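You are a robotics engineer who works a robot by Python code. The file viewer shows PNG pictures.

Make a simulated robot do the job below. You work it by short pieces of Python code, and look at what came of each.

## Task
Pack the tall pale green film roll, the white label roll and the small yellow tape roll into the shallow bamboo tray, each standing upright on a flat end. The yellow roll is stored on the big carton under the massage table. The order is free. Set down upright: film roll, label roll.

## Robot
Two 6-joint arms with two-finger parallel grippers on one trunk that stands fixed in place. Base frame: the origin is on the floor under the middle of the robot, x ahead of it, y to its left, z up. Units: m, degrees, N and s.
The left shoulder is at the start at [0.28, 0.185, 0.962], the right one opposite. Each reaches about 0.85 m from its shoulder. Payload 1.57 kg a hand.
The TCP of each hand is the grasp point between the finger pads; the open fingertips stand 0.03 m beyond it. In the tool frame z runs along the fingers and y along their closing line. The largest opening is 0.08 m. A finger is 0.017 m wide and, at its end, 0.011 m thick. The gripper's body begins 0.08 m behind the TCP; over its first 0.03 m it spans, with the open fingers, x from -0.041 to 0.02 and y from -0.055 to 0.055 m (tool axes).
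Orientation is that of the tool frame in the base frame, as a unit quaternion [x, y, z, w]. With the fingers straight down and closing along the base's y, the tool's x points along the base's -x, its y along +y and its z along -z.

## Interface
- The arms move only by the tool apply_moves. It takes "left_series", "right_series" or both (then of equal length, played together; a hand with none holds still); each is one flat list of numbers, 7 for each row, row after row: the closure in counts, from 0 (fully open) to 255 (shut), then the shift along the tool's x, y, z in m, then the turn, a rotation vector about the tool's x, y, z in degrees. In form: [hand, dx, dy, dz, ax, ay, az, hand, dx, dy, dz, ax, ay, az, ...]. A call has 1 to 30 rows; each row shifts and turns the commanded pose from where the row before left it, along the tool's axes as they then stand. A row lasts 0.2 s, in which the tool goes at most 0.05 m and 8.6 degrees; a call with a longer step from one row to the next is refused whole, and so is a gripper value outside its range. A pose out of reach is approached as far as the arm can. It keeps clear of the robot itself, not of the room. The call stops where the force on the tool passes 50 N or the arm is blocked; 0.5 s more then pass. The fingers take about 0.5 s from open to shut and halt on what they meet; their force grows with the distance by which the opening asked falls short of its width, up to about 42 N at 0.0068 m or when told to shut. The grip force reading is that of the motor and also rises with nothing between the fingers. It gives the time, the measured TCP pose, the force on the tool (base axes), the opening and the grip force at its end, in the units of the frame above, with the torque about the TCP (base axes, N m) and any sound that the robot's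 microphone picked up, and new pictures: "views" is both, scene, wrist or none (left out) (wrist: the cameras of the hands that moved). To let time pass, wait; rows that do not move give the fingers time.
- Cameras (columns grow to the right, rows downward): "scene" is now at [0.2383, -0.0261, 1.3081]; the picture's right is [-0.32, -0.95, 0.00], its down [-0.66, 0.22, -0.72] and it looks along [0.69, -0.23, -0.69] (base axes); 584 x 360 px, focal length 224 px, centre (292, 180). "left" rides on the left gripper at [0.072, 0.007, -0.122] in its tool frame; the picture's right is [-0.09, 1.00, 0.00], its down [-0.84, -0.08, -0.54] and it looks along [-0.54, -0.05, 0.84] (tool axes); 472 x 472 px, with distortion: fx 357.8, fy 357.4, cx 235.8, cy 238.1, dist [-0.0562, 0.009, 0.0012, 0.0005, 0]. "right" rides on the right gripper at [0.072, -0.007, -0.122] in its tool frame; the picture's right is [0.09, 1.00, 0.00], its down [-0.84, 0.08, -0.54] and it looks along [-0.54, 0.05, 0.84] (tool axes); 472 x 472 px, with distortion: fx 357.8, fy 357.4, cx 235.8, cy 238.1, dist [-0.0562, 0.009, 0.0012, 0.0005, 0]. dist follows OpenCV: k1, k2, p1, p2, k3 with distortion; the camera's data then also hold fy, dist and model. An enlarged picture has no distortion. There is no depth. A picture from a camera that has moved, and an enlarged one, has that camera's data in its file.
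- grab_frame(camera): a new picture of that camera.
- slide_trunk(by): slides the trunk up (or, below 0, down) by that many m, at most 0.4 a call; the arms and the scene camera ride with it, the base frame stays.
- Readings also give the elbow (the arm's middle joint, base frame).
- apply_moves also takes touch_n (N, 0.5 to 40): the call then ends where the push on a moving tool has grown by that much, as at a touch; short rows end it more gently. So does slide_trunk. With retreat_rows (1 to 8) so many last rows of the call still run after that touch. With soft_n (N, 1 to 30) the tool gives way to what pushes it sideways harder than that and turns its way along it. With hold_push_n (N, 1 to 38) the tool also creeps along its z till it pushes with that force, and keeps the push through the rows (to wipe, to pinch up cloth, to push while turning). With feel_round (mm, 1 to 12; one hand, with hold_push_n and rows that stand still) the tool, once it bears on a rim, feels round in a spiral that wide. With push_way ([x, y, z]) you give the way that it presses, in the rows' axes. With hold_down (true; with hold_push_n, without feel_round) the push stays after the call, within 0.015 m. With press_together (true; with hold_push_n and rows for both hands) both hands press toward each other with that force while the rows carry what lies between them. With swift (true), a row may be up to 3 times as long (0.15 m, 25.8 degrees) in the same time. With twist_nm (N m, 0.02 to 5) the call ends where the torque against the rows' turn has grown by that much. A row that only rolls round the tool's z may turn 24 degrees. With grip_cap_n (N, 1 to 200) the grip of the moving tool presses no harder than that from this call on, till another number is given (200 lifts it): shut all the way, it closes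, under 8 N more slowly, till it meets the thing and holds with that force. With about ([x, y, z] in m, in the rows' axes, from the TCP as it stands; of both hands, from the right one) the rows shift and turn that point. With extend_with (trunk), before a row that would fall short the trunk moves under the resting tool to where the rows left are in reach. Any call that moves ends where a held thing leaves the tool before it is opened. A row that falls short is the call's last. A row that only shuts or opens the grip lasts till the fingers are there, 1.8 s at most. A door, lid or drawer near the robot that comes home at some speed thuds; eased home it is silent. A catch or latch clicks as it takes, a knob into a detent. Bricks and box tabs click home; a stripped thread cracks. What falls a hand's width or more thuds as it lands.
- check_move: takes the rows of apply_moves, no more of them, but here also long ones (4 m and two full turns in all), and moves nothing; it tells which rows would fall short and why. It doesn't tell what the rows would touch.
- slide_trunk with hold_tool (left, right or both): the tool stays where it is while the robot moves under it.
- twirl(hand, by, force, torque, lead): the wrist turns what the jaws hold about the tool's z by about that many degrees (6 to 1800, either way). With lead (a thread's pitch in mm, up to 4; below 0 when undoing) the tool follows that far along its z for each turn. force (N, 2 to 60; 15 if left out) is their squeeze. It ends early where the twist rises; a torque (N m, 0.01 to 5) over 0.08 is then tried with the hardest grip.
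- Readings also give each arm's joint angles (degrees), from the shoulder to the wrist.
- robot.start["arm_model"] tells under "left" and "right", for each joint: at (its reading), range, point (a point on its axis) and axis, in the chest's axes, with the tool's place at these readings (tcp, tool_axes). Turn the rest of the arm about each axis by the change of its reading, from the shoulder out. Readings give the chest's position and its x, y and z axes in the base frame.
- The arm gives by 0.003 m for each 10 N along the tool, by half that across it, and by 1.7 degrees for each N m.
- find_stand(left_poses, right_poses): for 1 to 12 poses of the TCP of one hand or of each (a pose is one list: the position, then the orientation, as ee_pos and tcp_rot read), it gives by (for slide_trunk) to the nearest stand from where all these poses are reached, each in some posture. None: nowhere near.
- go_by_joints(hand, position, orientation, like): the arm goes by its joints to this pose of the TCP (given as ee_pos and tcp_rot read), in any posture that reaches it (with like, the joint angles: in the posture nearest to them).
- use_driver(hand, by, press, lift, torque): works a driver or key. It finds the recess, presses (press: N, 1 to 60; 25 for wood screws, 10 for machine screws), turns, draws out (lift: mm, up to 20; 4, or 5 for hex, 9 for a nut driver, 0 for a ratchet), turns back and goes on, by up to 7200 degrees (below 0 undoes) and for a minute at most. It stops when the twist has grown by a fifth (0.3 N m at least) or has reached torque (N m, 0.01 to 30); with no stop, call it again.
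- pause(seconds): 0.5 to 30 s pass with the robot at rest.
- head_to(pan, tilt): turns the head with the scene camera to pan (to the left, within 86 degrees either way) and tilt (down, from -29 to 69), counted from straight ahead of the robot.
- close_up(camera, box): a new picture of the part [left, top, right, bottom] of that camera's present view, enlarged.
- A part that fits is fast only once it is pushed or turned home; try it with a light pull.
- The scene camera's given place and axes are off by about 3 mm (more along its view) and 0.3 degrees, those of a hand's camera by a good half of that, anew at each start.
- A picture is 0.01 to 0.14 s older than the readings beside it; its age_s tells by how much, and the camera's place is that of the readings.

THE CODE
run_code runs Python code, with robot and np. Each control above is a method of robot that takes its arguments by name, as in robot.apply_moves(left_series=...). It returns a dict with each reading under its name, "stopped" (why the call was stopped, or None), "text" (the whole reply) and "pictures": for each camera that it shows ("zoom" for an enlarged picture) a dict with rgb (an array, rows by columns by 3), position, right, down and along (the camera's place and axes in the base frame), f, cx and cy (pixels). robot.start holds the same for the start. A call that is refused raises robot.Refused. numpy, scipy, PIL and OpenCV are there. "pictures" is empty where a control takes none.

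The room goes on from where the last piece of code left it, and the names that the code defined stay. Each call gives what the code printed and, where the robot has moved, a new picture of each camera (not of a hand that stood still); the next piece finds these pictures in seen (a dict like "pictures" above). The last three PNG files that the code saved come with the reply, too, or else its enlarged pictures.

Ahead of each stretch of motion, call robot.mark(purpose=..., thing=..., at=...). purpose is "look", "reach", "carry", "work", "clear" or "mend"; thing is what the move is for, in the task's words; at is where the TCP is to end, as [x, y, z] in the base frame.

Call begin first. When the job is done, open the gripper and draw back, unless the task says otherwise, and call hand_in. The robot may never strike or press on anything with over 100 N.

Request:
begin()

```text
The code runs in /workdir/runs/start0.
t: 0.0
left_ee_pos: [0.5781, -0.0113, 0.8695]
left_tcp_rot: [0.0, 1.0, -0.001, 0.0]
left_force: [-0.2, -0.4, -0.2]
left_torque: [-0.02, 0.01, 0.02]
left_grip_width: 0.0803
left_grip_force: 0.1
left_joint angles: [-33.3, 15.3, 0.0, 118.3, 0.1, 46.3, 33.2]
left_elbow: [0.3795, 0.1179, 1.2698]
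right_ee_pos: [0.362, -0.4887, 0.9415]
right_tcp_rot: [0.001, 1.0, 0.001, -0.001]
right_force: [-1.0, -0.3, -0.3]
right_torque: [0.0, -0.02, -0.02]
right_grip_width: 0.0798
right_grip_force: 0.0
right_joint angles: [74.9, 2.3, 0.0, 119.3, 0.0, 58.4, -74.9]
right_elbow: [0.2923, -0.233, 1.2899]
trunk travel left (down, up): [-0.557, 0.433]
chest position: [0.2798, -0.0006, 0.9624]
chest axes: [[1.0, -0.0002, -0.0001], [0.0002, 1.0, 0.0001], [0.0001, -0.0001, 1.0]]
head pan, tilt: [-18.4, 43.7]
at 0 s; pictures: scene, right, left
```

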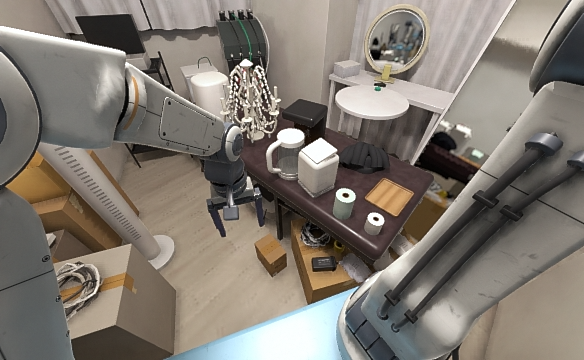

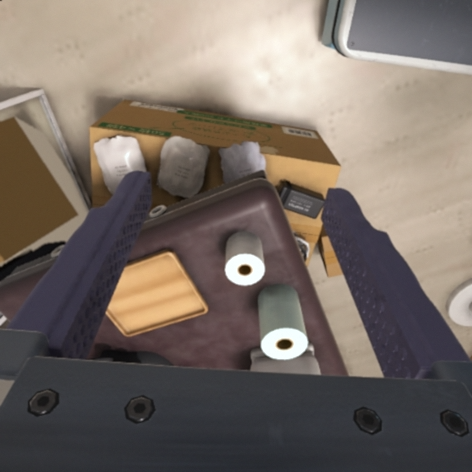

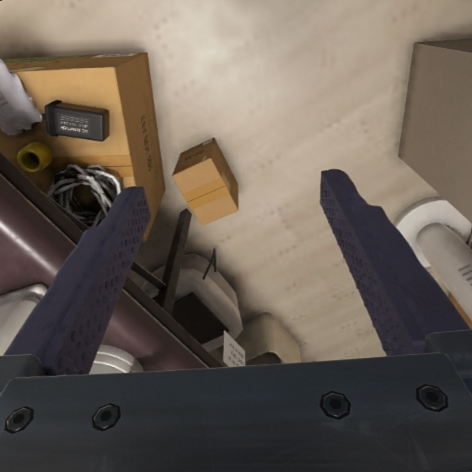

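```python
import pprint
from PIL import Image
print(robot.start.keys())
pprint.pprint(robot.start['arm_model'])
for k,p in robot.start['pictures'].items():
    print(k,{a:b for a,b in p.items() if a!='rgb'})
z1=robot.close_up(camera='scene',box=[300,150,440,250])
z2=robot.close_up(camera='scene',box=[270,200,410,310])
z3=robot.close_up(camera='left',box=[0,60,180,240])
for z in (z1,z2,z3):
    p=z['pictures']['zoom']; print(p['rgb'].shape,{a:b for a,b in p.items() if a!='rgb'})
```

```text
dict_keys(['stopped', 'text', 't', 'left_ee_pos', 'left_tcp_rot', 'left_force', 'left_torque', 'left_grip_width', 'left_grip_force', 'left_joint angles', 'left_elbow', 'right_ee_pos', 'right_tcp_rot', 'right_force', 'right_torque', 'right_grip_width', 'right_grip_force', 'right_joint angles', 'right_elbow', 'trunk travel left (down, up)', 'chest position', 'chest axes', 'head pan, tilt', 'pictures', 'arm_model'])
{'left': {'at': [-33.27, 15.33, 0.0, 118.33, 0.07, 46.34, 33.21],
          'axis': [[-0.0001, 0.0001, 1.0],
                   [0.5487, 0.8361, 0.0],
                   [0.0, 0.0, 0.0],
                   [0.5487, 0.8361, 0.0],
                   [-0.6049, 0.397, 0.6903],
                   [0.548, 0.8365, -0.0009],
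                   [0.0003, 0.0008, 1.0]],
          'point': [[-0.0001, 0.185, -0.0999],
                    [-0.0001, 0.1851, 0.0001],
                    [0.0217, 0.1708, 0.0952],
                    [0.1012, 0.1186, 0.3076],
                    [0.178, 0.0682, 0.269],
                    [0.2979, -0.0105, 0.1322],
                    [0.2979, -0.0105, 0.0622]],
          'range': [[-112.0, 112.0],
                    [-18.0, 155.0],
                    [0.0, 0.0],
                    [2.0, 147.0],
                    [-164.0, 164.0],
                    [-115.0, 115.0],
                    [-172.0, 172.0]],
          'slides': [False, False, False, False, False, False, False],
          'tcp': [0.2978, -0.0107, -0.0928],
          'tool_axes': [[-1.0, 0.0003, 0.0003],
                        [0.0003, 1.0, -0.0008],
                        [-0.0003, -0.0008, -1.0]]},
 'right': {'at': [74.9, 2.31, 0.0, 119.27, -0.01, 58.41, -74.89],
           'axis': [[0.0001, -0.0001, -1.0],
                    [0.9655, 0.2605, 0.0001],
                    [0.0, 0.0, 0.0],
                    [0.9655, 0.2605, 0.0001],
                    [0.2219, -0.8225, -0.5237],
                    [0.9655, 0.2605, 0.0],
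                    [0.0, -0.0001, -1.0]],
           'point': [[-0.0001, -0.185, -0.0999],
                     [-0.0001, -0.1849, 0.0001],
                     [0.001, -0.1888, 0.0986],
                     [0.0126, -0.232, 0.327],
                     [0.0381, -0.3266, 0.3084],
                     [0.0821, -0.4896, 0.2047],
                     [0.0821, -0.4896, 0.1347]],
           'range': [[-112.0, 112.0],
                     [-18.0, 155.0],
                     [0.0, 0.0],
                     [2.0, 147.0],
                     [-164.0, 164.0],
                     [-115.0, 115.0],
                     [-172.0, 172.0]],
           'slides': [False, False, False, False, False, False, False],
           'tcp': [0.0821, -0.4896, -0.0203],
           'tool_axes': [[-1.0, 0.0001, 0.0],
                         [0.0001, 1.0, -0.0001],
                         [0.0, -0.0001, -1.0]]}}
scene {'position': array([ 0.2383, -0.0261,  1.3081]), 'right': array([-0.3151, -0.9491,  0.    ]), 'down': array([-0.6552,  0.2176, -0.7235]), 'along': array([ 0.6866, -0.228 , -0.6904]), 'f': 224.4, 'cx': 292.0, 'cy': 180.0, 'age_s': 0.046}
right {'position': array([ 0.2903, -0.4967,  1.062 ]), 'right': array([-0.0936,  0.9956, -0.0015]), 'down': array([0.8375, 0.0795, 0.5406]), 'along': array([ 0.5383,  0.0493, -0.8413]), 'f': 357.8, 'cx': 235.8, 'cy': 238.1, 'fy': 357.4, 'dist': array([-0.0562,  0.009 ,  0.0012,  0.0005,  0.    ]), 'model': 'radial', 'age_s': 0.046}
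left {'position': array([ 0.5059, -0.0028,  0.9904]), 'right': array([ 9.070e-02,  9.959e-01, -4.000e-04]), 'down': array([ 0.8367, -0.076 ,  0.5423]), 'along': array([ 0.54  , -0.0496, -0.8402]), 'f': 357.8, 'cx': 235.8, 'cy': 238.1, 'fy': 357.4, 'dist': array([-0.0562,  0.009 ,  0.0012,  0.0005,  0.    ]), 'model': 'radial', 'age_s': 0.047}
(360, 584, 3) {'position': array([ 0.2383, -0.0261,  1.3081]), 'right': array([-0.3151, -0.9491,  0.    ]), 'down': array([-0.6552,  0.2176, -0.7235]), 'along': array([ 0.6866, -0.228 , -0.6904]), 'f': 807.9, 'cx': 11.2, 'cy': 108.0, 'age_s': 0.046}
(360, 584, 3) {'position': array([ 0.2383, -0.0261,  1.3081]), 'right': array([-0.3151, -0.9491,  0.    ]), 'down': array([-0.6552,  0.2176, -0.7235]), 'along': array([ 0.6866, -0.228 , -0.6904]), 'f': 734.5, 'cx': 134.9, 'cy': -65.5, 'age_s': 0.046}
(472, 472, 3) {'position': array([ 0.5059, -0.0028,  0.9904]), 'right': array([ 9.070e-02,  9.959e-01, -4.000e-04]), 'down': array([ 0.8367, -0.076 ,  0.5423]), 'along': array([ 0.54  , -0.0496, -0.8402]), 'f': 891.1, 'cx': 611.0, 'cy': 465.0, 'age_s': 0.047}
at 0 s; pictures: 002_zoom.png, 003_zoom.png, 004_zoom.png
```

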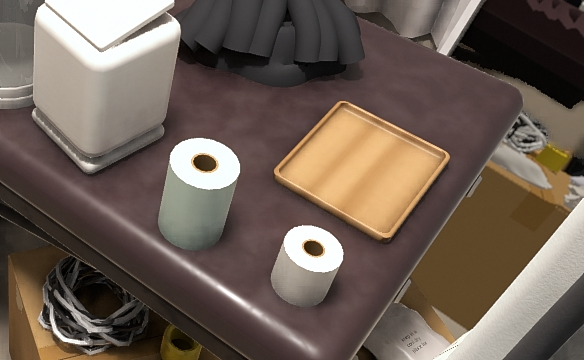

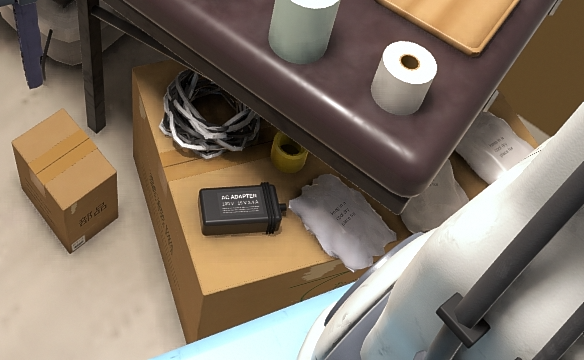

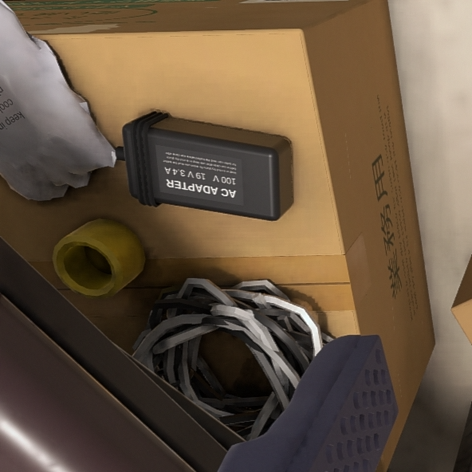

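```python
import cv2
from scipy.spatial.transform import Rotation as R
def ray(p,u,v):
    fy=p.get('fy',p['f'])
    if 'dist' in p and p['dist'] is not None:
        K=np.array([[p['f'],0,p['cx']],[0,fy,p['cy']],[0,0,1]])
        x,y=cv2.undistortPoints(np.array([[[u,v]]],float),K,np.array(p['dist']))[0,0]
    else:
        x=(u-p['cx'])/p['f'];y=(v-p['cy'])/fy
    d=np.array(p['along'])+x*np.array(p['right'])+y*np.array(p['down'])
    return np.array(p['position']),d/np.linalg.norm(d)
def proj(p,X):
    X=np.atleast_2d(X)-p['position']
    c=np.stack([X@p['right'],X@p['down'],X@p['along']],1)
    fy=p.get('fy',p['f'])
    K=np.array([[p['f'],0,p['cx']],[0,fy,p['cy']],[0,0,1]])
    d=np.array(p['dist']) if 'dist' in p else np.zeros(5)
    uv=cv2.projectPoints(c,np.zeros(3),np.zeros(3),K,d)[0][:,0]
    return uv
def tri(*rays):
    A=np.zeros((3,3));b=np.zeros(3)
    for o,d in rays:
        M=np.eye(3)-np.outer(d,d);A+=M;b+=M@o
    X=np.linalg.solve(A,b)
    e=[np.linalg.norm(np.cross(X-o,d)) for o,d in rays]
    return X,np.round(e,4)
def onz(p,u,v,z):
    o,d=ray(p,u,v);return o+d*(z-o[2])/d[2]
def zoom(cam,box):
    return robot.close_up(camera=cam,box=box)['pictures']['zoom']
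def save(p,name,s=2):
    im=Image.fromarray(p['rgb'] if isinstance(p,dict) else p);im.resize((im.width*s,im.height*s),Image.LANCZOS).save(name)
Z1=z1['pictures']['zoom'];Z2=z2['pictures']['zoom'];Z3=z3['pictures']['zoom']
S0=robot.start['pictures']
Z4=zoom('right',[200,210,350,370])
Z5=zoom('right',[85,225,225,365])
Z6=zoom('right',[200,120,360,280])
```

```text
at 0 s; pictures: 005_zoom.png, 006_zoom.png, 007_zoom.png
```

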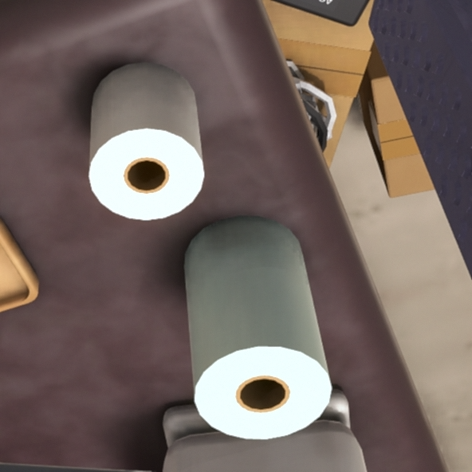

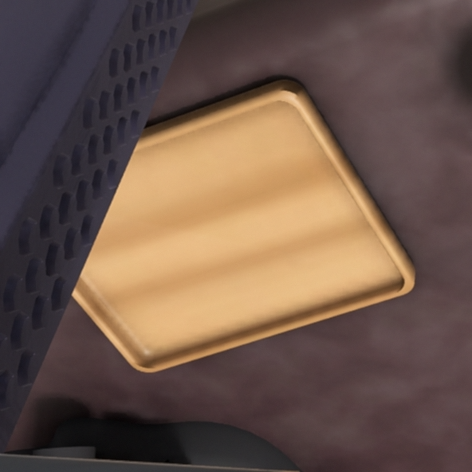

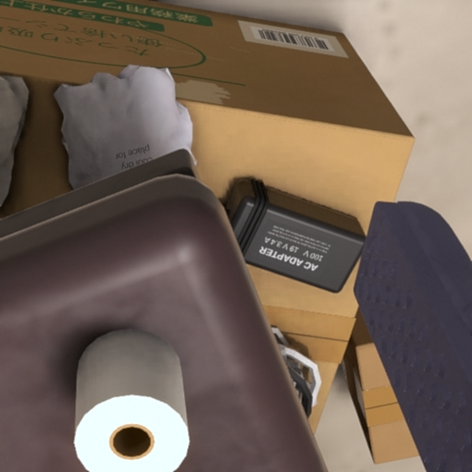

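```python
print('white top',tri(ray(Z1,313,248),ray(Z4,147,174)))
print('green top',tri(ray(Z1,204.5,162.5),ray(Z4,263,394)))
print('yellow top',tri(ray(Z2,290,147),ray(Z3,85,265)))
print('tray c near',tri(ray(Z1,388,237),ray(Z5,294,87)))
print('tray c left',tri(ray(Z1,274,173),ray(Z5,413,290)))
print('tray c far',tri(ray(Z1,342,100),ray(Z5,141,372)))
print('carton corner',tri(ray(Z2,203,295),ray(Z3,303,29),ray(Z6,414,138)))
Z7=zoom('scene',[325,180,395,240])
Z8=zoom('scene',[355,168,425,225])
Z9=zoom('scene',[305,222,375,275])
save(Z7,'a.png');save(Z8,'b.png');save(Z9,'c.png')
```

```text
white top (array([ 0.5968537 , -0.45576269,  0.66397769]), array([0.0009, 0.0009]))
green top (array([ 0.70153372, -0.38615044,  0.70259472]), array([0.001, 0.001]))
yellow top (array([ 0.707278  , -0.42392244,  0.33382593]), array([0.003, 0.003]))
tray c near (array([ 0.60586142, -0.56542333,  0.6227138 ]), array([0.0022, 0.0022]))
tray c left (array([ 0.72844514, -0.50497739,  0.61779514]), array([0.0001, 0.0001]))
tray c far (array([ 0.80659095, -0.64998482,  0.61732484]), array([0.0017, 0.0017]))
carton corner (array([ 0.56783886, -0.22987682,  0.28681362]), array([0.0016, 0.0012, 0.0006]))
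at 0 s; pictures: a.png, b.png, c.png
```

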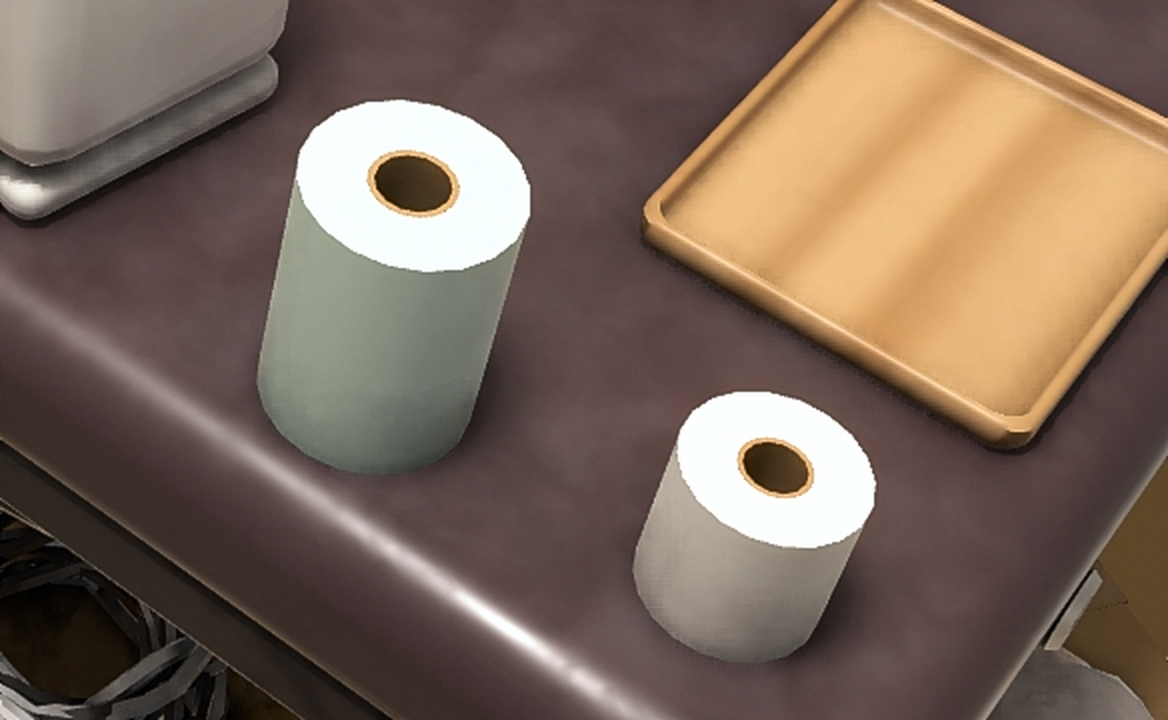

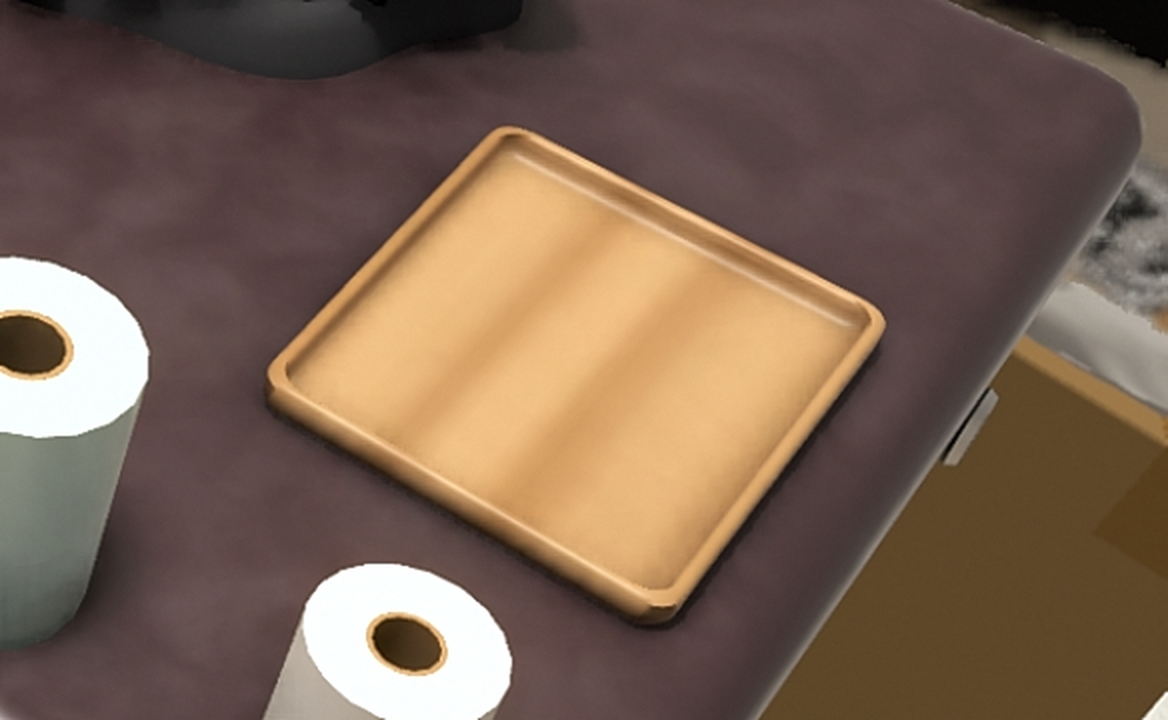

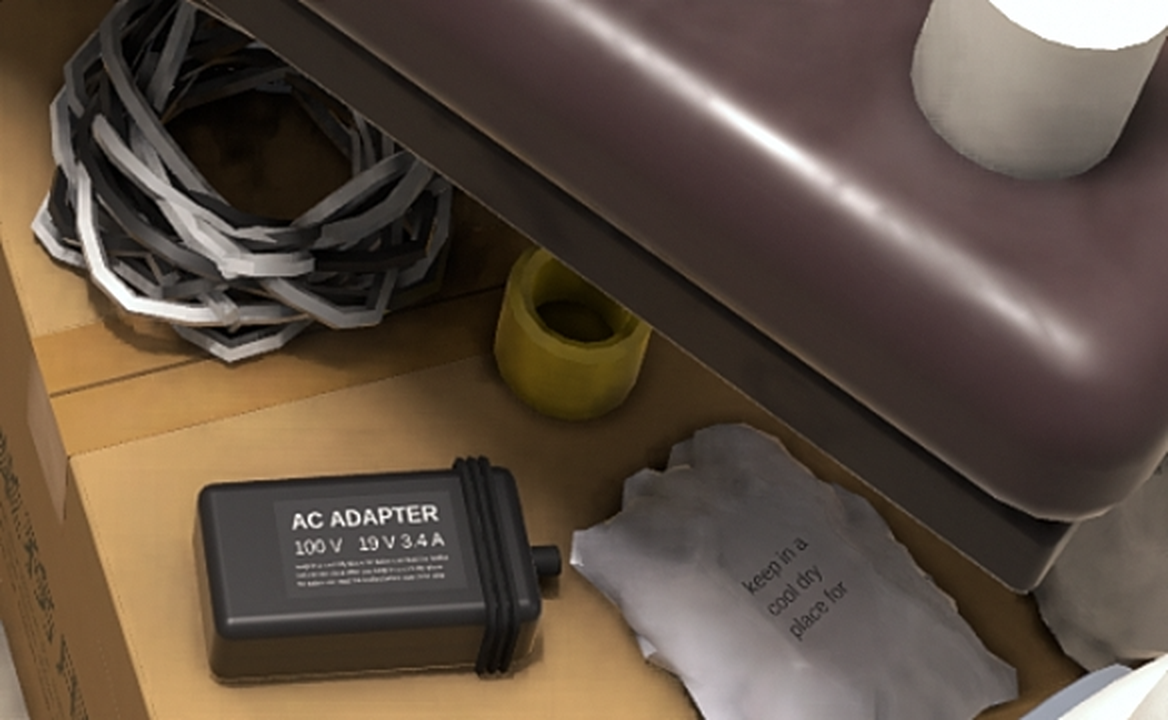

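```python
np.set_printoptions(precision=4,suppress=True,linewidth=160)
def fitcirc(P):
    A=np.c_[2*P[:,:2],np.ones(len(P))];b=(P[:,:2]**2).sum(1)
    s=np.linalg.lstsq(A,b,rcond=None)[0];r=np.sqrt(s[2]+s[0]**2+s[1]**2)
    return s[:2],r,np.std(np.linalg.norm(P[:,:2]-s[:2],axis=1))
def whitetop(p,seed,z):
    m=(p['rgb'].min(2)>238).astype(np.uint8)
    n,l=cv2.connectedComponents(m);k=l[seed[1],seed[0]]
    c=max(cv2.findContours((l==k).astype(np.uint8),cv2.RETR_EXTERNAL,cv2.CHAIN_APPROX_NONE)[0],key=len)[:,0]
    return fitcirc(np.array([onz(p,u,v,z) for u,v in c]))
print('green',whitetop(Z7,(170,90),0.7026),whitetop(Z4,(215,394),0.7026))
print('white',whitetop(Z7,(355,225),0.664),whitetop(Z4,(105,174),0.664))
def drawcyl(p,c,r,z0,z1,im,s=2,col=(255,0,0)):
    t=np.linspace(0,2*np.pi,60)
    for z in (z0,z1):
        uv=proj(p,np.c_[c[0]+r*np.cos(t),c[1]+r*np.sin(t),np.full(60,z)])
        cv2.polylines(im,[np.round((uv+0.5)*s-0.5).astype(np.int32)],True,col,1)
def big(p,s=2): return cv2.resize(p['rgb'],None,fx=s,fy=s,interpolation=cv2.INTER_CUBIC)
for p,n in((Z7,'a.png'),(Z4,'b.png')):
    im=big(p);drawcyl(p,(0.7015,-0.386),0.0335,0.603,0.7026,im);drawcyl(p,(0.597,-0.4558),0.0265,0.603,0.664,im);save(im,n,1)
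for uv in [(268,375),(505,124),(886,320),(665,610)]:
    print('tray',onz(Z8,uv[0]/2,uv[1]/2,0.618))
Z10=zoom('left',[0,125,80,205])
im=big(Z10);drawcyl(Z10,(0.707,-0.424),0.027,0.287,0.33,im);save(im,'c.png',1)
```

```text
green (array([ 0.7025, -0.3867]), np.float64(0.03456443383639814), np.float64(0.0002489201550913699)) (array([ 0.7   , -0.3864]), np.float64(0.03372988492584556), np.float64(0.00024281500211111867))
white (array([ 0.5978, -0.4564]), np.float64(0.027583504922658403), np.float64(0.00022455013037565036)) (array([ 0.5965, -0.456 ]), np.float64(0.026994024964618134), np.float64(0.00019538615214746133))
tray [ 0.73   -0.5057  0.618 ]
tray [ 0.808  -0.6503  0.618 ]
tray [ 0.6867 -0.7136  0.618 ]
tray [ 0.6093 -0.5683  0.618 ]
at 0 s; pictures: a.png, b.png, c.png
```

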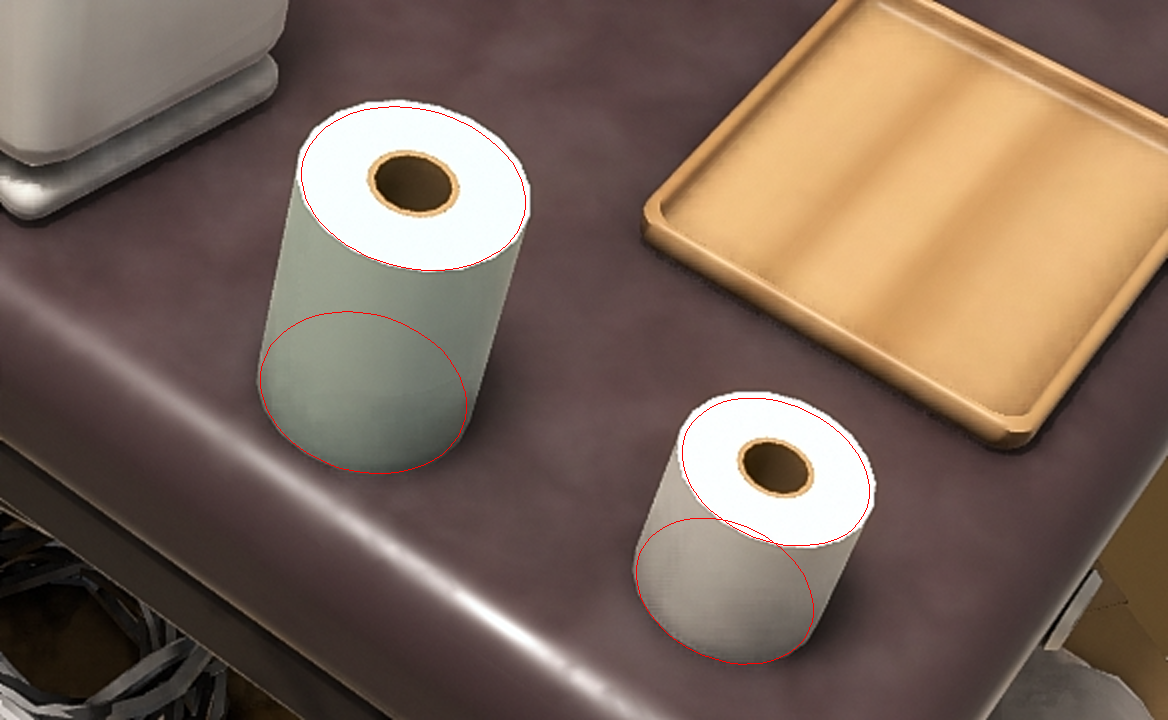

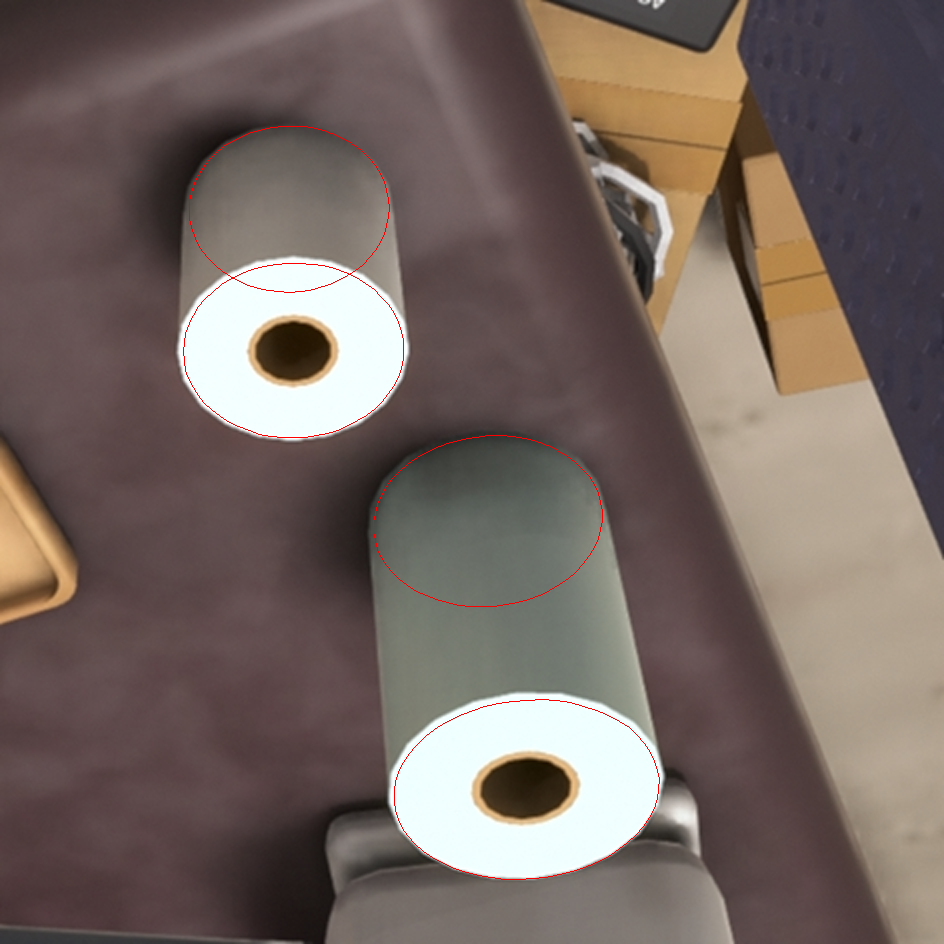

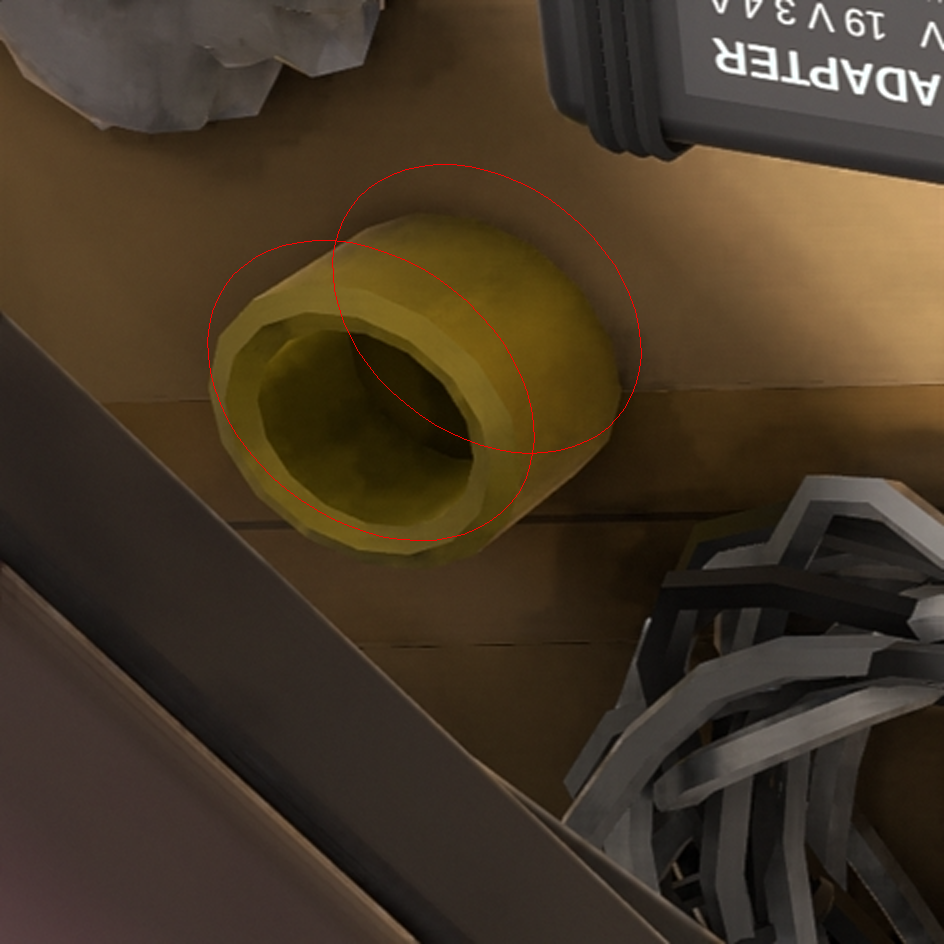

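```python
print('frame corner bottom',tri(ray(Z9,1030/2,592/2),ray(Z6,187,149)))
print('cushion corner bottom',tri(ray(Z9,1045/2,518/2),ray(Z6,186,175)))
print('yellow top',tri(ray(Z9,576/2,297/2),ray(Z10,357/2,430/2)))
print('adapter top corners')
for a,b,c in [((205,490),(275,218),(335,291)),((222,628),(275,152),(364,240))]:
    print(tri(ray(Z9,a[0]/2,a[1]/2),ray(Z3,*b),ray(Z6,*c)))
for uv in [(205,490),(222,628),(535,600),(505,470),(560,560)]: print('adapter',onz(Z9,uv[0]/2,uv[1]/2,0.32))
print('bag tip',tri(ray(Z9,572/2,545/2),ray(Z3,116,160)))
for uv in [(572,545),(625,480),(700,428),(760,428),(850,490),(1015,680)]: print('bag',onz(Z9,uv[0]/2,uv[1]/2,0.30))
for uv in [(232,360),(380,322),(445,260),(450,190),(35,230),(130,312)]: print('coil',onz(Z9,uv[0]/2,uv[1]/2,0.30))
print('coil top',tri(ray(Z9,232/2,265/2),ray(Z3,252,312)))
# frame lower edge: line in two views
def plane(p,a,b):
    o,d1=ray(p,*a);_,d2=ray(p,*b);n=np.cross(d1,d2);n/=np.linalg.norm(n);return n,n@o
def line2(P1,P2,xs):
    return [np.linalg.solve(np.array([P1[0],P2[0],[1,0,0]]),[P1[1],P2[1],x]) for x in xs]
print(line2(plane(Z9,(210/2,10/2),(1020/2,590/2)),plane(Z10,(0,312/2),(665/2,940/2)),[0.55,0.7,0.85]))
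for z in (0.50,0.52,0.54):
    print(z,onz(Z9,105,5,z),onz(Z9,510,295,z),onz(Z10,0,156,z),onz(Z10,332,470,z))
Z11=zoom('left',[0,140,260,400]);save(Z11,'a.png')
Z12=zoom('scene',[230,120,400,300]);save(Z12,'b.png')
save(S0['scene'],'c.png',2)
```

```text
frame corner bottom (array([ 0.5075, -0.4307,  0.5054]), array([0.0007, 0.0007]))
cushion corner bottom (array([ 0.5137, -0.4324,  0.5318]), array([0.0008, 0.0008]))
yellow top (array([ 0.7108, -0.4255,  0.334 ]), array([0.0014, 0.0014]))
adapter top corners
(array([ 0.6885, -0.2737,  0.3254]), array([0.0011, 0.0013, 0.0004]))
(array([ 0.6418, -0.2604,  0.3242]), array([0.0009, 0.0011, 0.0006]))
adapter [ 0.6898 -0.275   0.32  ]
adapter [ 0.6427 -0.262   0.32  ]
adapter [ 0.6186 -0.3651  0.32  ]
adapter [ 0.6639 -0.3762  0.32  ]
adapter [ 0.6286 -0.3794  0.32  ]
bag tip (array([ 0.6448, -0.3973,  0.2886]), array([0.0002, 0.0002]))
bag [ 0.6401 -0.393   0.3   ]
bag [ 0.6558 -0.4217  0.3   ]
bag [ 0.6651 -0.4564  0.3   ]
bag [ 0.6583 -0.4767  0.3   ]
bag [ 0.6276 -0.4949  0.3   ]
bag [ 0.5507 -0.5121  0.3   ]
coil [ 0.7423 -0.3082  0.3   ]
coil [ 0.7394 -0.3655  0.3   ]
coil [ 0.7552 -0.3991  0.3   ]
coil [ 0.7819 -0.4138  0.3   ]
coil [ 0.8153 -0.2585  0.3   ]
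coil [ 0.7721 -0.28    0.3   ]
coil top (array([ 0.7616, -0.3136,  0.3295]), array([0.001, 0.001]))
[array([ 0.55  , -0.4132,  0.4934]), array([ 0.7   , -0.3211,  0.5059]), array([ 0.85  , -0.229 ,  0.5183])]
0.5 [ 0.7585 -0.2926  0.5   ] [ 0.51  -0.431  0.5  ] [ 0.6406 -0.3584  0.5   ] [ 0.7356 -0.3071  0.5   ]
0.52 [ 0.7456 -0.286   0.52  ] [ 0.5033 -0.4209  0.52  ] [ 0.6351 -0.3439  0.52  ] [ 0.7262 -0.2947  0.52  ]
0.54 [ 0.7327 -0.2794  0.54  ] [ 0.4965 -0.4109  0.54  ] [ 0.6296 -0.3294  0.54  ] [ 0.7169 -0.2823  0.54  ]
at 0 s; pictures: a.png, b.png, c.png
```

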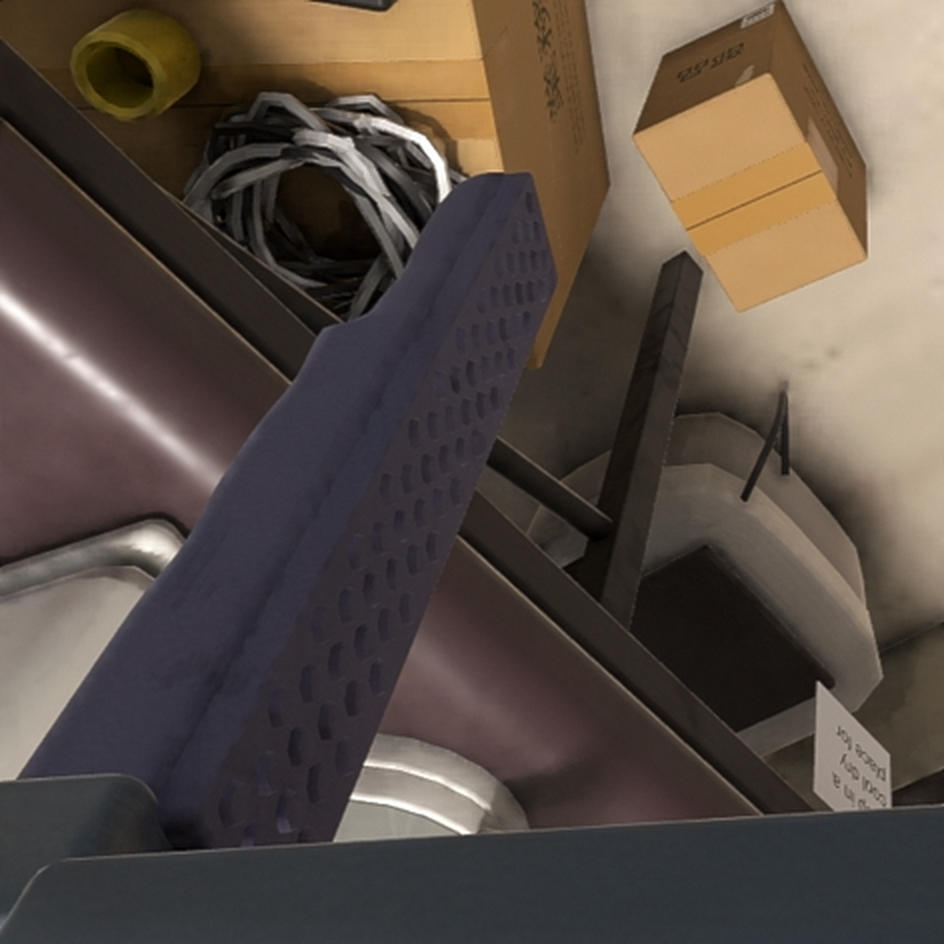

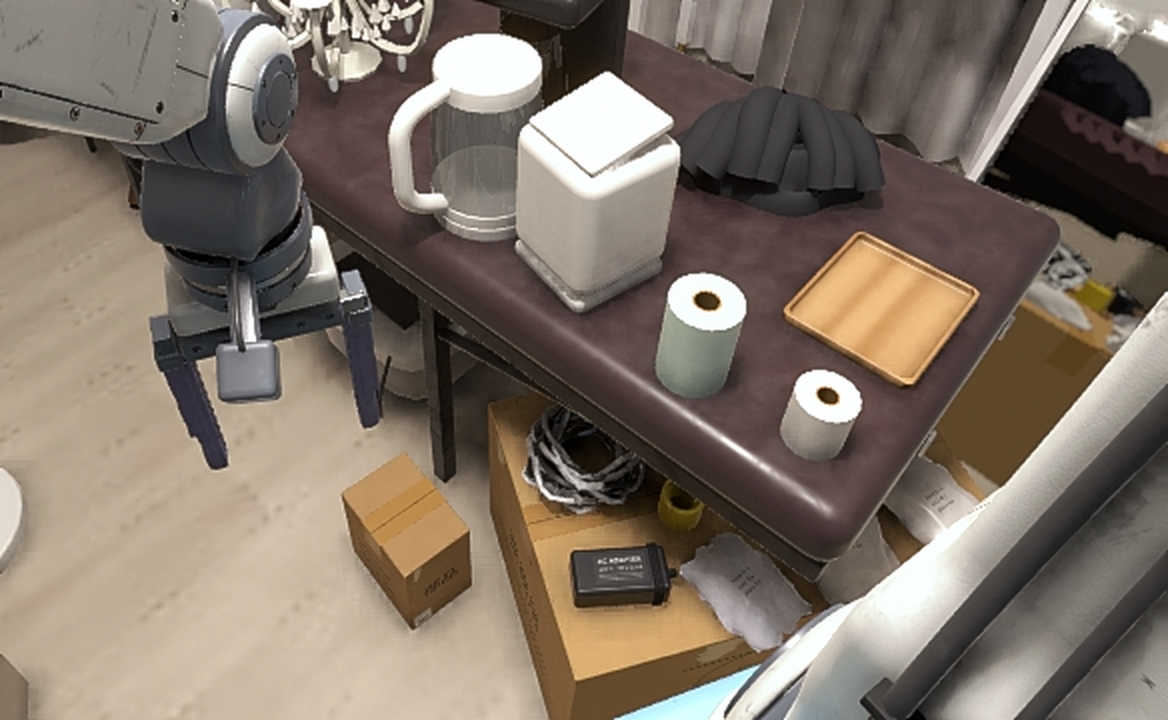

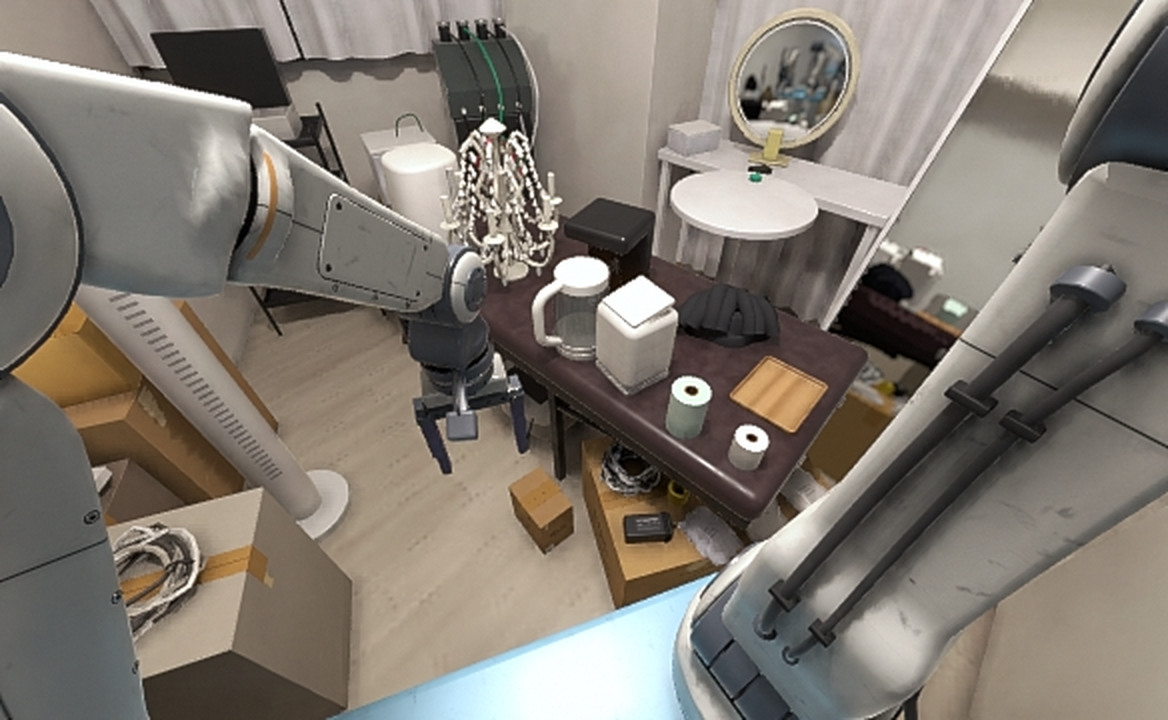

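```python
def ortho(p,z,xr,yr,res=0.0005):
    xs=np.arange(xr[1],xr[0],-res);ys=np.arange(yr[1],yr[0],-res)
    X,Y=np.meshgrid(xs,ys,indexing='ij')
    uv=proj(p,np.c_[X.ravel(),Y.ravel(),np.full(X.size,z)]).reshape(*X.shape,2).astype(np.float32)
    im=cv2.remap(p['rgb'],uv[...,0],uv[...,1],cv2.INTER_CUBIC)
    im=(255*(im/255.)**0.7).astype(np.uint8)
    for x in np.arange(np.ceil(xr[0]*20)/20,xr[1],0.05):
        r=int((xr[1]-x)/res);cv2.line(im,(0,r),(im.shape[1],r),(0,255,255),1);cv2.putText(im,'%.2f'%x,(2,r-2),0,0.4,(0,255,255))
    for y in np.arange(np.ceil(yr[0]*20)/20,yr[1],0.05):
        c=int((yr[1]-y)/res);cv2.line(im,(c,0),(c,im.shape[0]),(0,255,255),1);cv2.putText(im,'%.2f'%y,(c+2,12),0,0.4,(0,255,255))
    return im
save(np.hstack([ortho(Z9,0.31,(0.58,0.88),(-0.52,-0.23)),ortho(Z3,0.31,(0.58,0.88),(-0.52,-0.23))]),'a.png',1)
save(np.hstack([ortho(Z8,0.617,(0.58,0.84),(-0.74,-0.48)),ortho(Z5,0.617,(0.58,0.84),(-0.74,-0.48))]),'b.png',1)
Z13=zoom('scene',[180,115,290,245])
im=big(Z13)
Rl=R.from_quat(robot.start['left_tcp_rot']);pl=np.array(robot.start['left_ee_pos'])
t=np.linspace(0,2*np.pi,40)
for s,r in((0.135,0.033),(0.19,0.033)):
    uv=proj(Z13,pl+Rl.apply(np.c_[r*np.cos(t),r*np.sin(t),np.full(40,-s)]));cv2.polylines(im,[np.int32(uv*2)],True,(255,0,0),1)
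for y in (-0.035,0.035):
    uv=proj(Z13,pl+Rl.apply(np.c_[0.03*np.cos(t),np.full(40,y),-0.225+0.03*np.sin(t)]));cv2.polylines(im,[np.int32(uv*2)],True,(0,255,0),1)
for s in (0.08,0.11):
    uv=proj(Z13,pl+Rl.apply([[-.041,-.055,-s],[.02,-.055,-s],[.02,.055,-s],[-.041,.055,-s]]));cv2.polylines(im,[np.int32(uv*2)],True,(255,255,0),1)
L=S0['left']
for b in (0,-0.02):
    uv=proj(Z13,[L['position']+b*L['along']+0.013*(i*L['right']+j*L['down']) for i,j in((1,1),(1,-1),(-1,-1),(-1,1))]);cv2.polylines(im,[np.int32(uv*2)],True,(255,0,255),1)
save(im,'c.png',1)
```

```text
at 0 s; pictures: a.png, b.png, c.png
```

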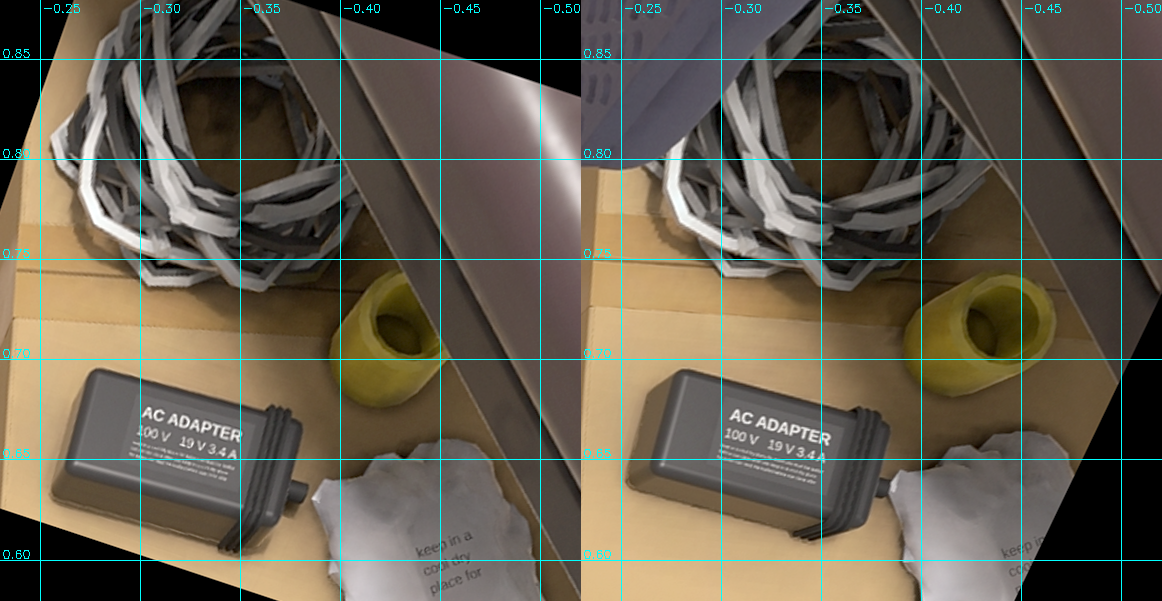

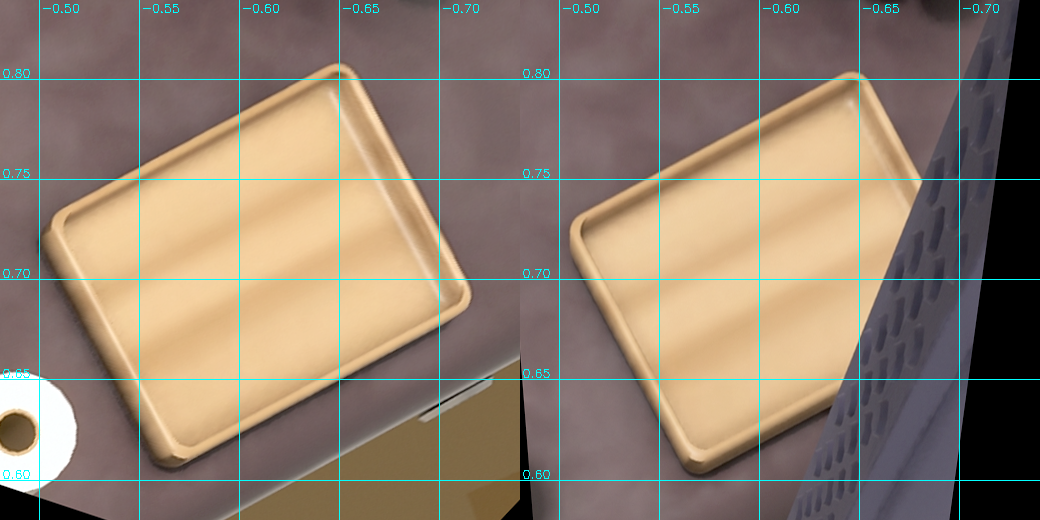

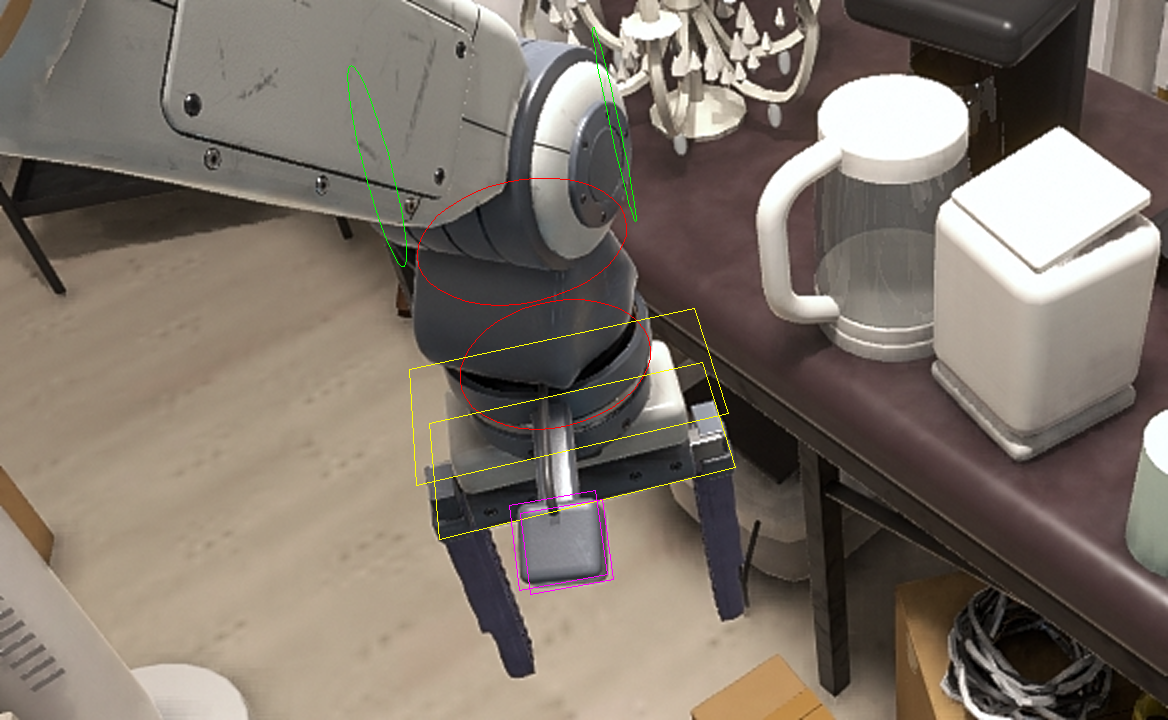

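```python
from scipy.spatial.transform import Slerp
from scipy.optimize import least_squares
def ori(az,pitch):
    a,p=np.radians([az,pitch])
    z=np.array([np.cos(p)*np.cos(a),np.cos(p)*np.sin(a),-np.sin(p)]);y=np.array([-np.sin(a),np.cos(a),0])
    return R.from_matrix(np.c_[np.cross(y,z),y,z])
def zax(r): return r.as_matrix()[:,2]
ST=dict(robot.start)
def cur(): return np.array(ST['right_ee_pos']),R.from_quat(ST['right_tcp_rot'])
def path(wps,start=None,v=0.035,w=7.0,blend=0.04,ramp=2.5,end_ramp=None):
    """wps: list of (pos,rot); blended corners, eased ends; gives list of poses incl. start"""
    W=[start or cur()]+[(np.array(p,float),r) for p,r in wps]
    P=np.array([p for p,_ in W]);n=len(W)
    Q=np.c_[P,np.arange(n)]
    L=np.maximum(np.linalg.norm(np.diff(P,axis=0),axis=1),1e-6)
    pts=[Q[0]];tt=np.linspace(0,1,40)[1:,None]
    for i in range(1,n-1):
        b=blend[i-1] if np.ndim(blend) else blend
        f0=min(b/L[i-1],0.5 if i>1 else 0.9);f1=min(b/L[i],0.5 if i<n-2 else 0.9)
        A=Q[i]+(Q[i-1]-Q[i])*f0;B=Q[i]+(Q[i+1]-Q[i])*f1
        pts+=list(pts[-1]+(A-pts[-1])*tt);pts+=list((1-tt)**2*A+2*tt*(1-tt)*Q[i]+tt**2*B)
    pts+=list(pts[-1]+(Q[-1]-pts[-1])*tt);pts=np.array(pts)
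    sl=Slerp(np.arange(n),R.concatenate([r for _,r in W]))
    rs=sl(np.clip(pts[:,3],0,n-1))
    dt=np.maximum(np.linalg.norm(np.diff(pts[:,:3],axis=0),axis=1)/v,np.degrees((rs[:-1].inv()*rs[1:]).magnitude())/w)+1e-9
    T=np.r_[0,np.cumsum(dt)];er=end_ramp or ramp
    N=int(np.ceil(T[-1]+(ramp+er)/2))
    while True:
        k=np.arange(N)+0.5;sp=np.minimum(1,np.minimum(k/ramp,(N-k)/er))
        if sp.sum()>=T[-1]*0.98: break
        N+=1
    s=np.r_[0,np.cumsum(sp)]/sp.sum()*T[-1]
    q=np.stack([np.interp(s,T,pts[:,j]) for j in range(4)],1)
    return [(x[:3],sl(np.clip(x[3],0,n-1))) for x in q]
def rows(ps,g):
    n=len(ps)-1;g=np.full(n,g) if np.ndim(g)==0 else g;out=[]
    for i in range(n):
        (p0,r0),(p1,r1)=ps[i],ps[i+1]
        out+=[float(round(g[i]))]+[float(x) for x in r0.inv().apply(p1-p0)]+[float(x) for x in np.degrees((r0.inv()*r1).as_rotvec())]
    return out
def cnt(w): return int(round(255*(1-w/0.08)))
def rep(r):
    ST.update({k:v for k,v in r.items() if k!='pictures'})
    print('\n'.join(l for l in r['text'].split('\n') if not l.startswith('left_')))
def go(series,**k):
    r=robot.apply_moves(right_series=series,**k);rep(r);return r
AM=robot.start['arm_model']['right']
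def fk(q,chest):
    Rr=R.identity();t=np.zeros(3);pts=[]
    for i in range(7):
        ax=np.array(AM['axis'][i]);pt=np.array(AM['point'][i]);pts.append(Rr.apply(pt)+t+chest)
        if np.linalg.norm(ax)<0.5: continue
        r=R.from_rotvec(ax*np.radians(q[i]-AM['at'][i]));t=Rr.apply(pt-r.apply(pt))+t;Rr=Rr*r
    return Rr.apply(AM['tcp'])+t+chest,Rr*R.from_matrix(np.array(AM['tool_axes']).T),np.array(pts)
def ik(p,r,q0,chest):
    def f(q):
        a,b,_=fk(q,chest);return np.r_[(a-p)*1000,np.degrees((b.inv()*r).as_rotvec())*3,(q-q0)*0.01]
    s=least_squares(f,np.array(q0,float));return s.x,np.linalg.norm(s.fun[:6])
TC=np.array([0.7065,-0.6095]);U=np.array([np.cos(np.radians(28)),np.sin(np.radians(28))]);V=np.array([U[1],-U[0]])
def tray(u,v): return TC+u*U+v*V
def azs(p): return np.degrees(np.arctan2(p[1]+0.185,p[0]-0.28))
Wp=np.array([0.597,-0.456,0.654]);Gp=np.array([0.701,-0.3865,0.692])
Wt=np.r_[tray(0.028,-0.016),0.658];Gt=np.r_[tray(-0.021,0.035),0.696];Yt=np.r_[tray(-0.031,-0.045),0.645]
ch=np.array(ST['chest position']);q=np.array(ST['right_joint angles'])
poses=[(Wp,ori(azs(Wp),82)),(Wt,ori(azs(Wt),82)),(Gp,ori(azs(Gp),75)),(Gt,ori(azs(Gt),75)),(Yt,ori(-35,43))]
for p,r in poses:
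    q,e=ik(p,r,q,ch);print(p,round(azs(p)),q.round(0),round(e,2))
print(robot.find_stand(right_poses=[list(map(float,np.r_[p,r.as_quat()])) for p,r in poses])['text'])
rW=ori(azs(Wp),82)
ps=path([(Wp-0.15*zax(rW),rW),(Wp-0.07*zax(rW),rW)],blend=0.07,v=0.04)
print(len(ps));print(robot.check_move(right_series=rows(ps,0))['text'])
```

```text
[ 0.597 -0.456  0.654] -41 [ 40.  50.   0. 115.  -0.   8.   0.] 0.02
[ 0.7237 -0.5822  0.658 ] -42 [42. 70. -0. 61. -0. 41.  0.] 0.01
[ 0.701  -0.3865  0.692 ] -26 [ 25.  46.  -0. 111.  -0.   8.   0.] 0.0
[ 0.7044 -0.6503  0.696 ] -48 [48. 67. -0. 60. -0. 38.  0.] 0.01
[ 0.658  -0.5843  0.645 ] -47 [ 51.  63.   0. 108. -19. -38.   4.] 0.01
by: 0.0
13
every row is in reach
at 0 s; pictures: scene
```

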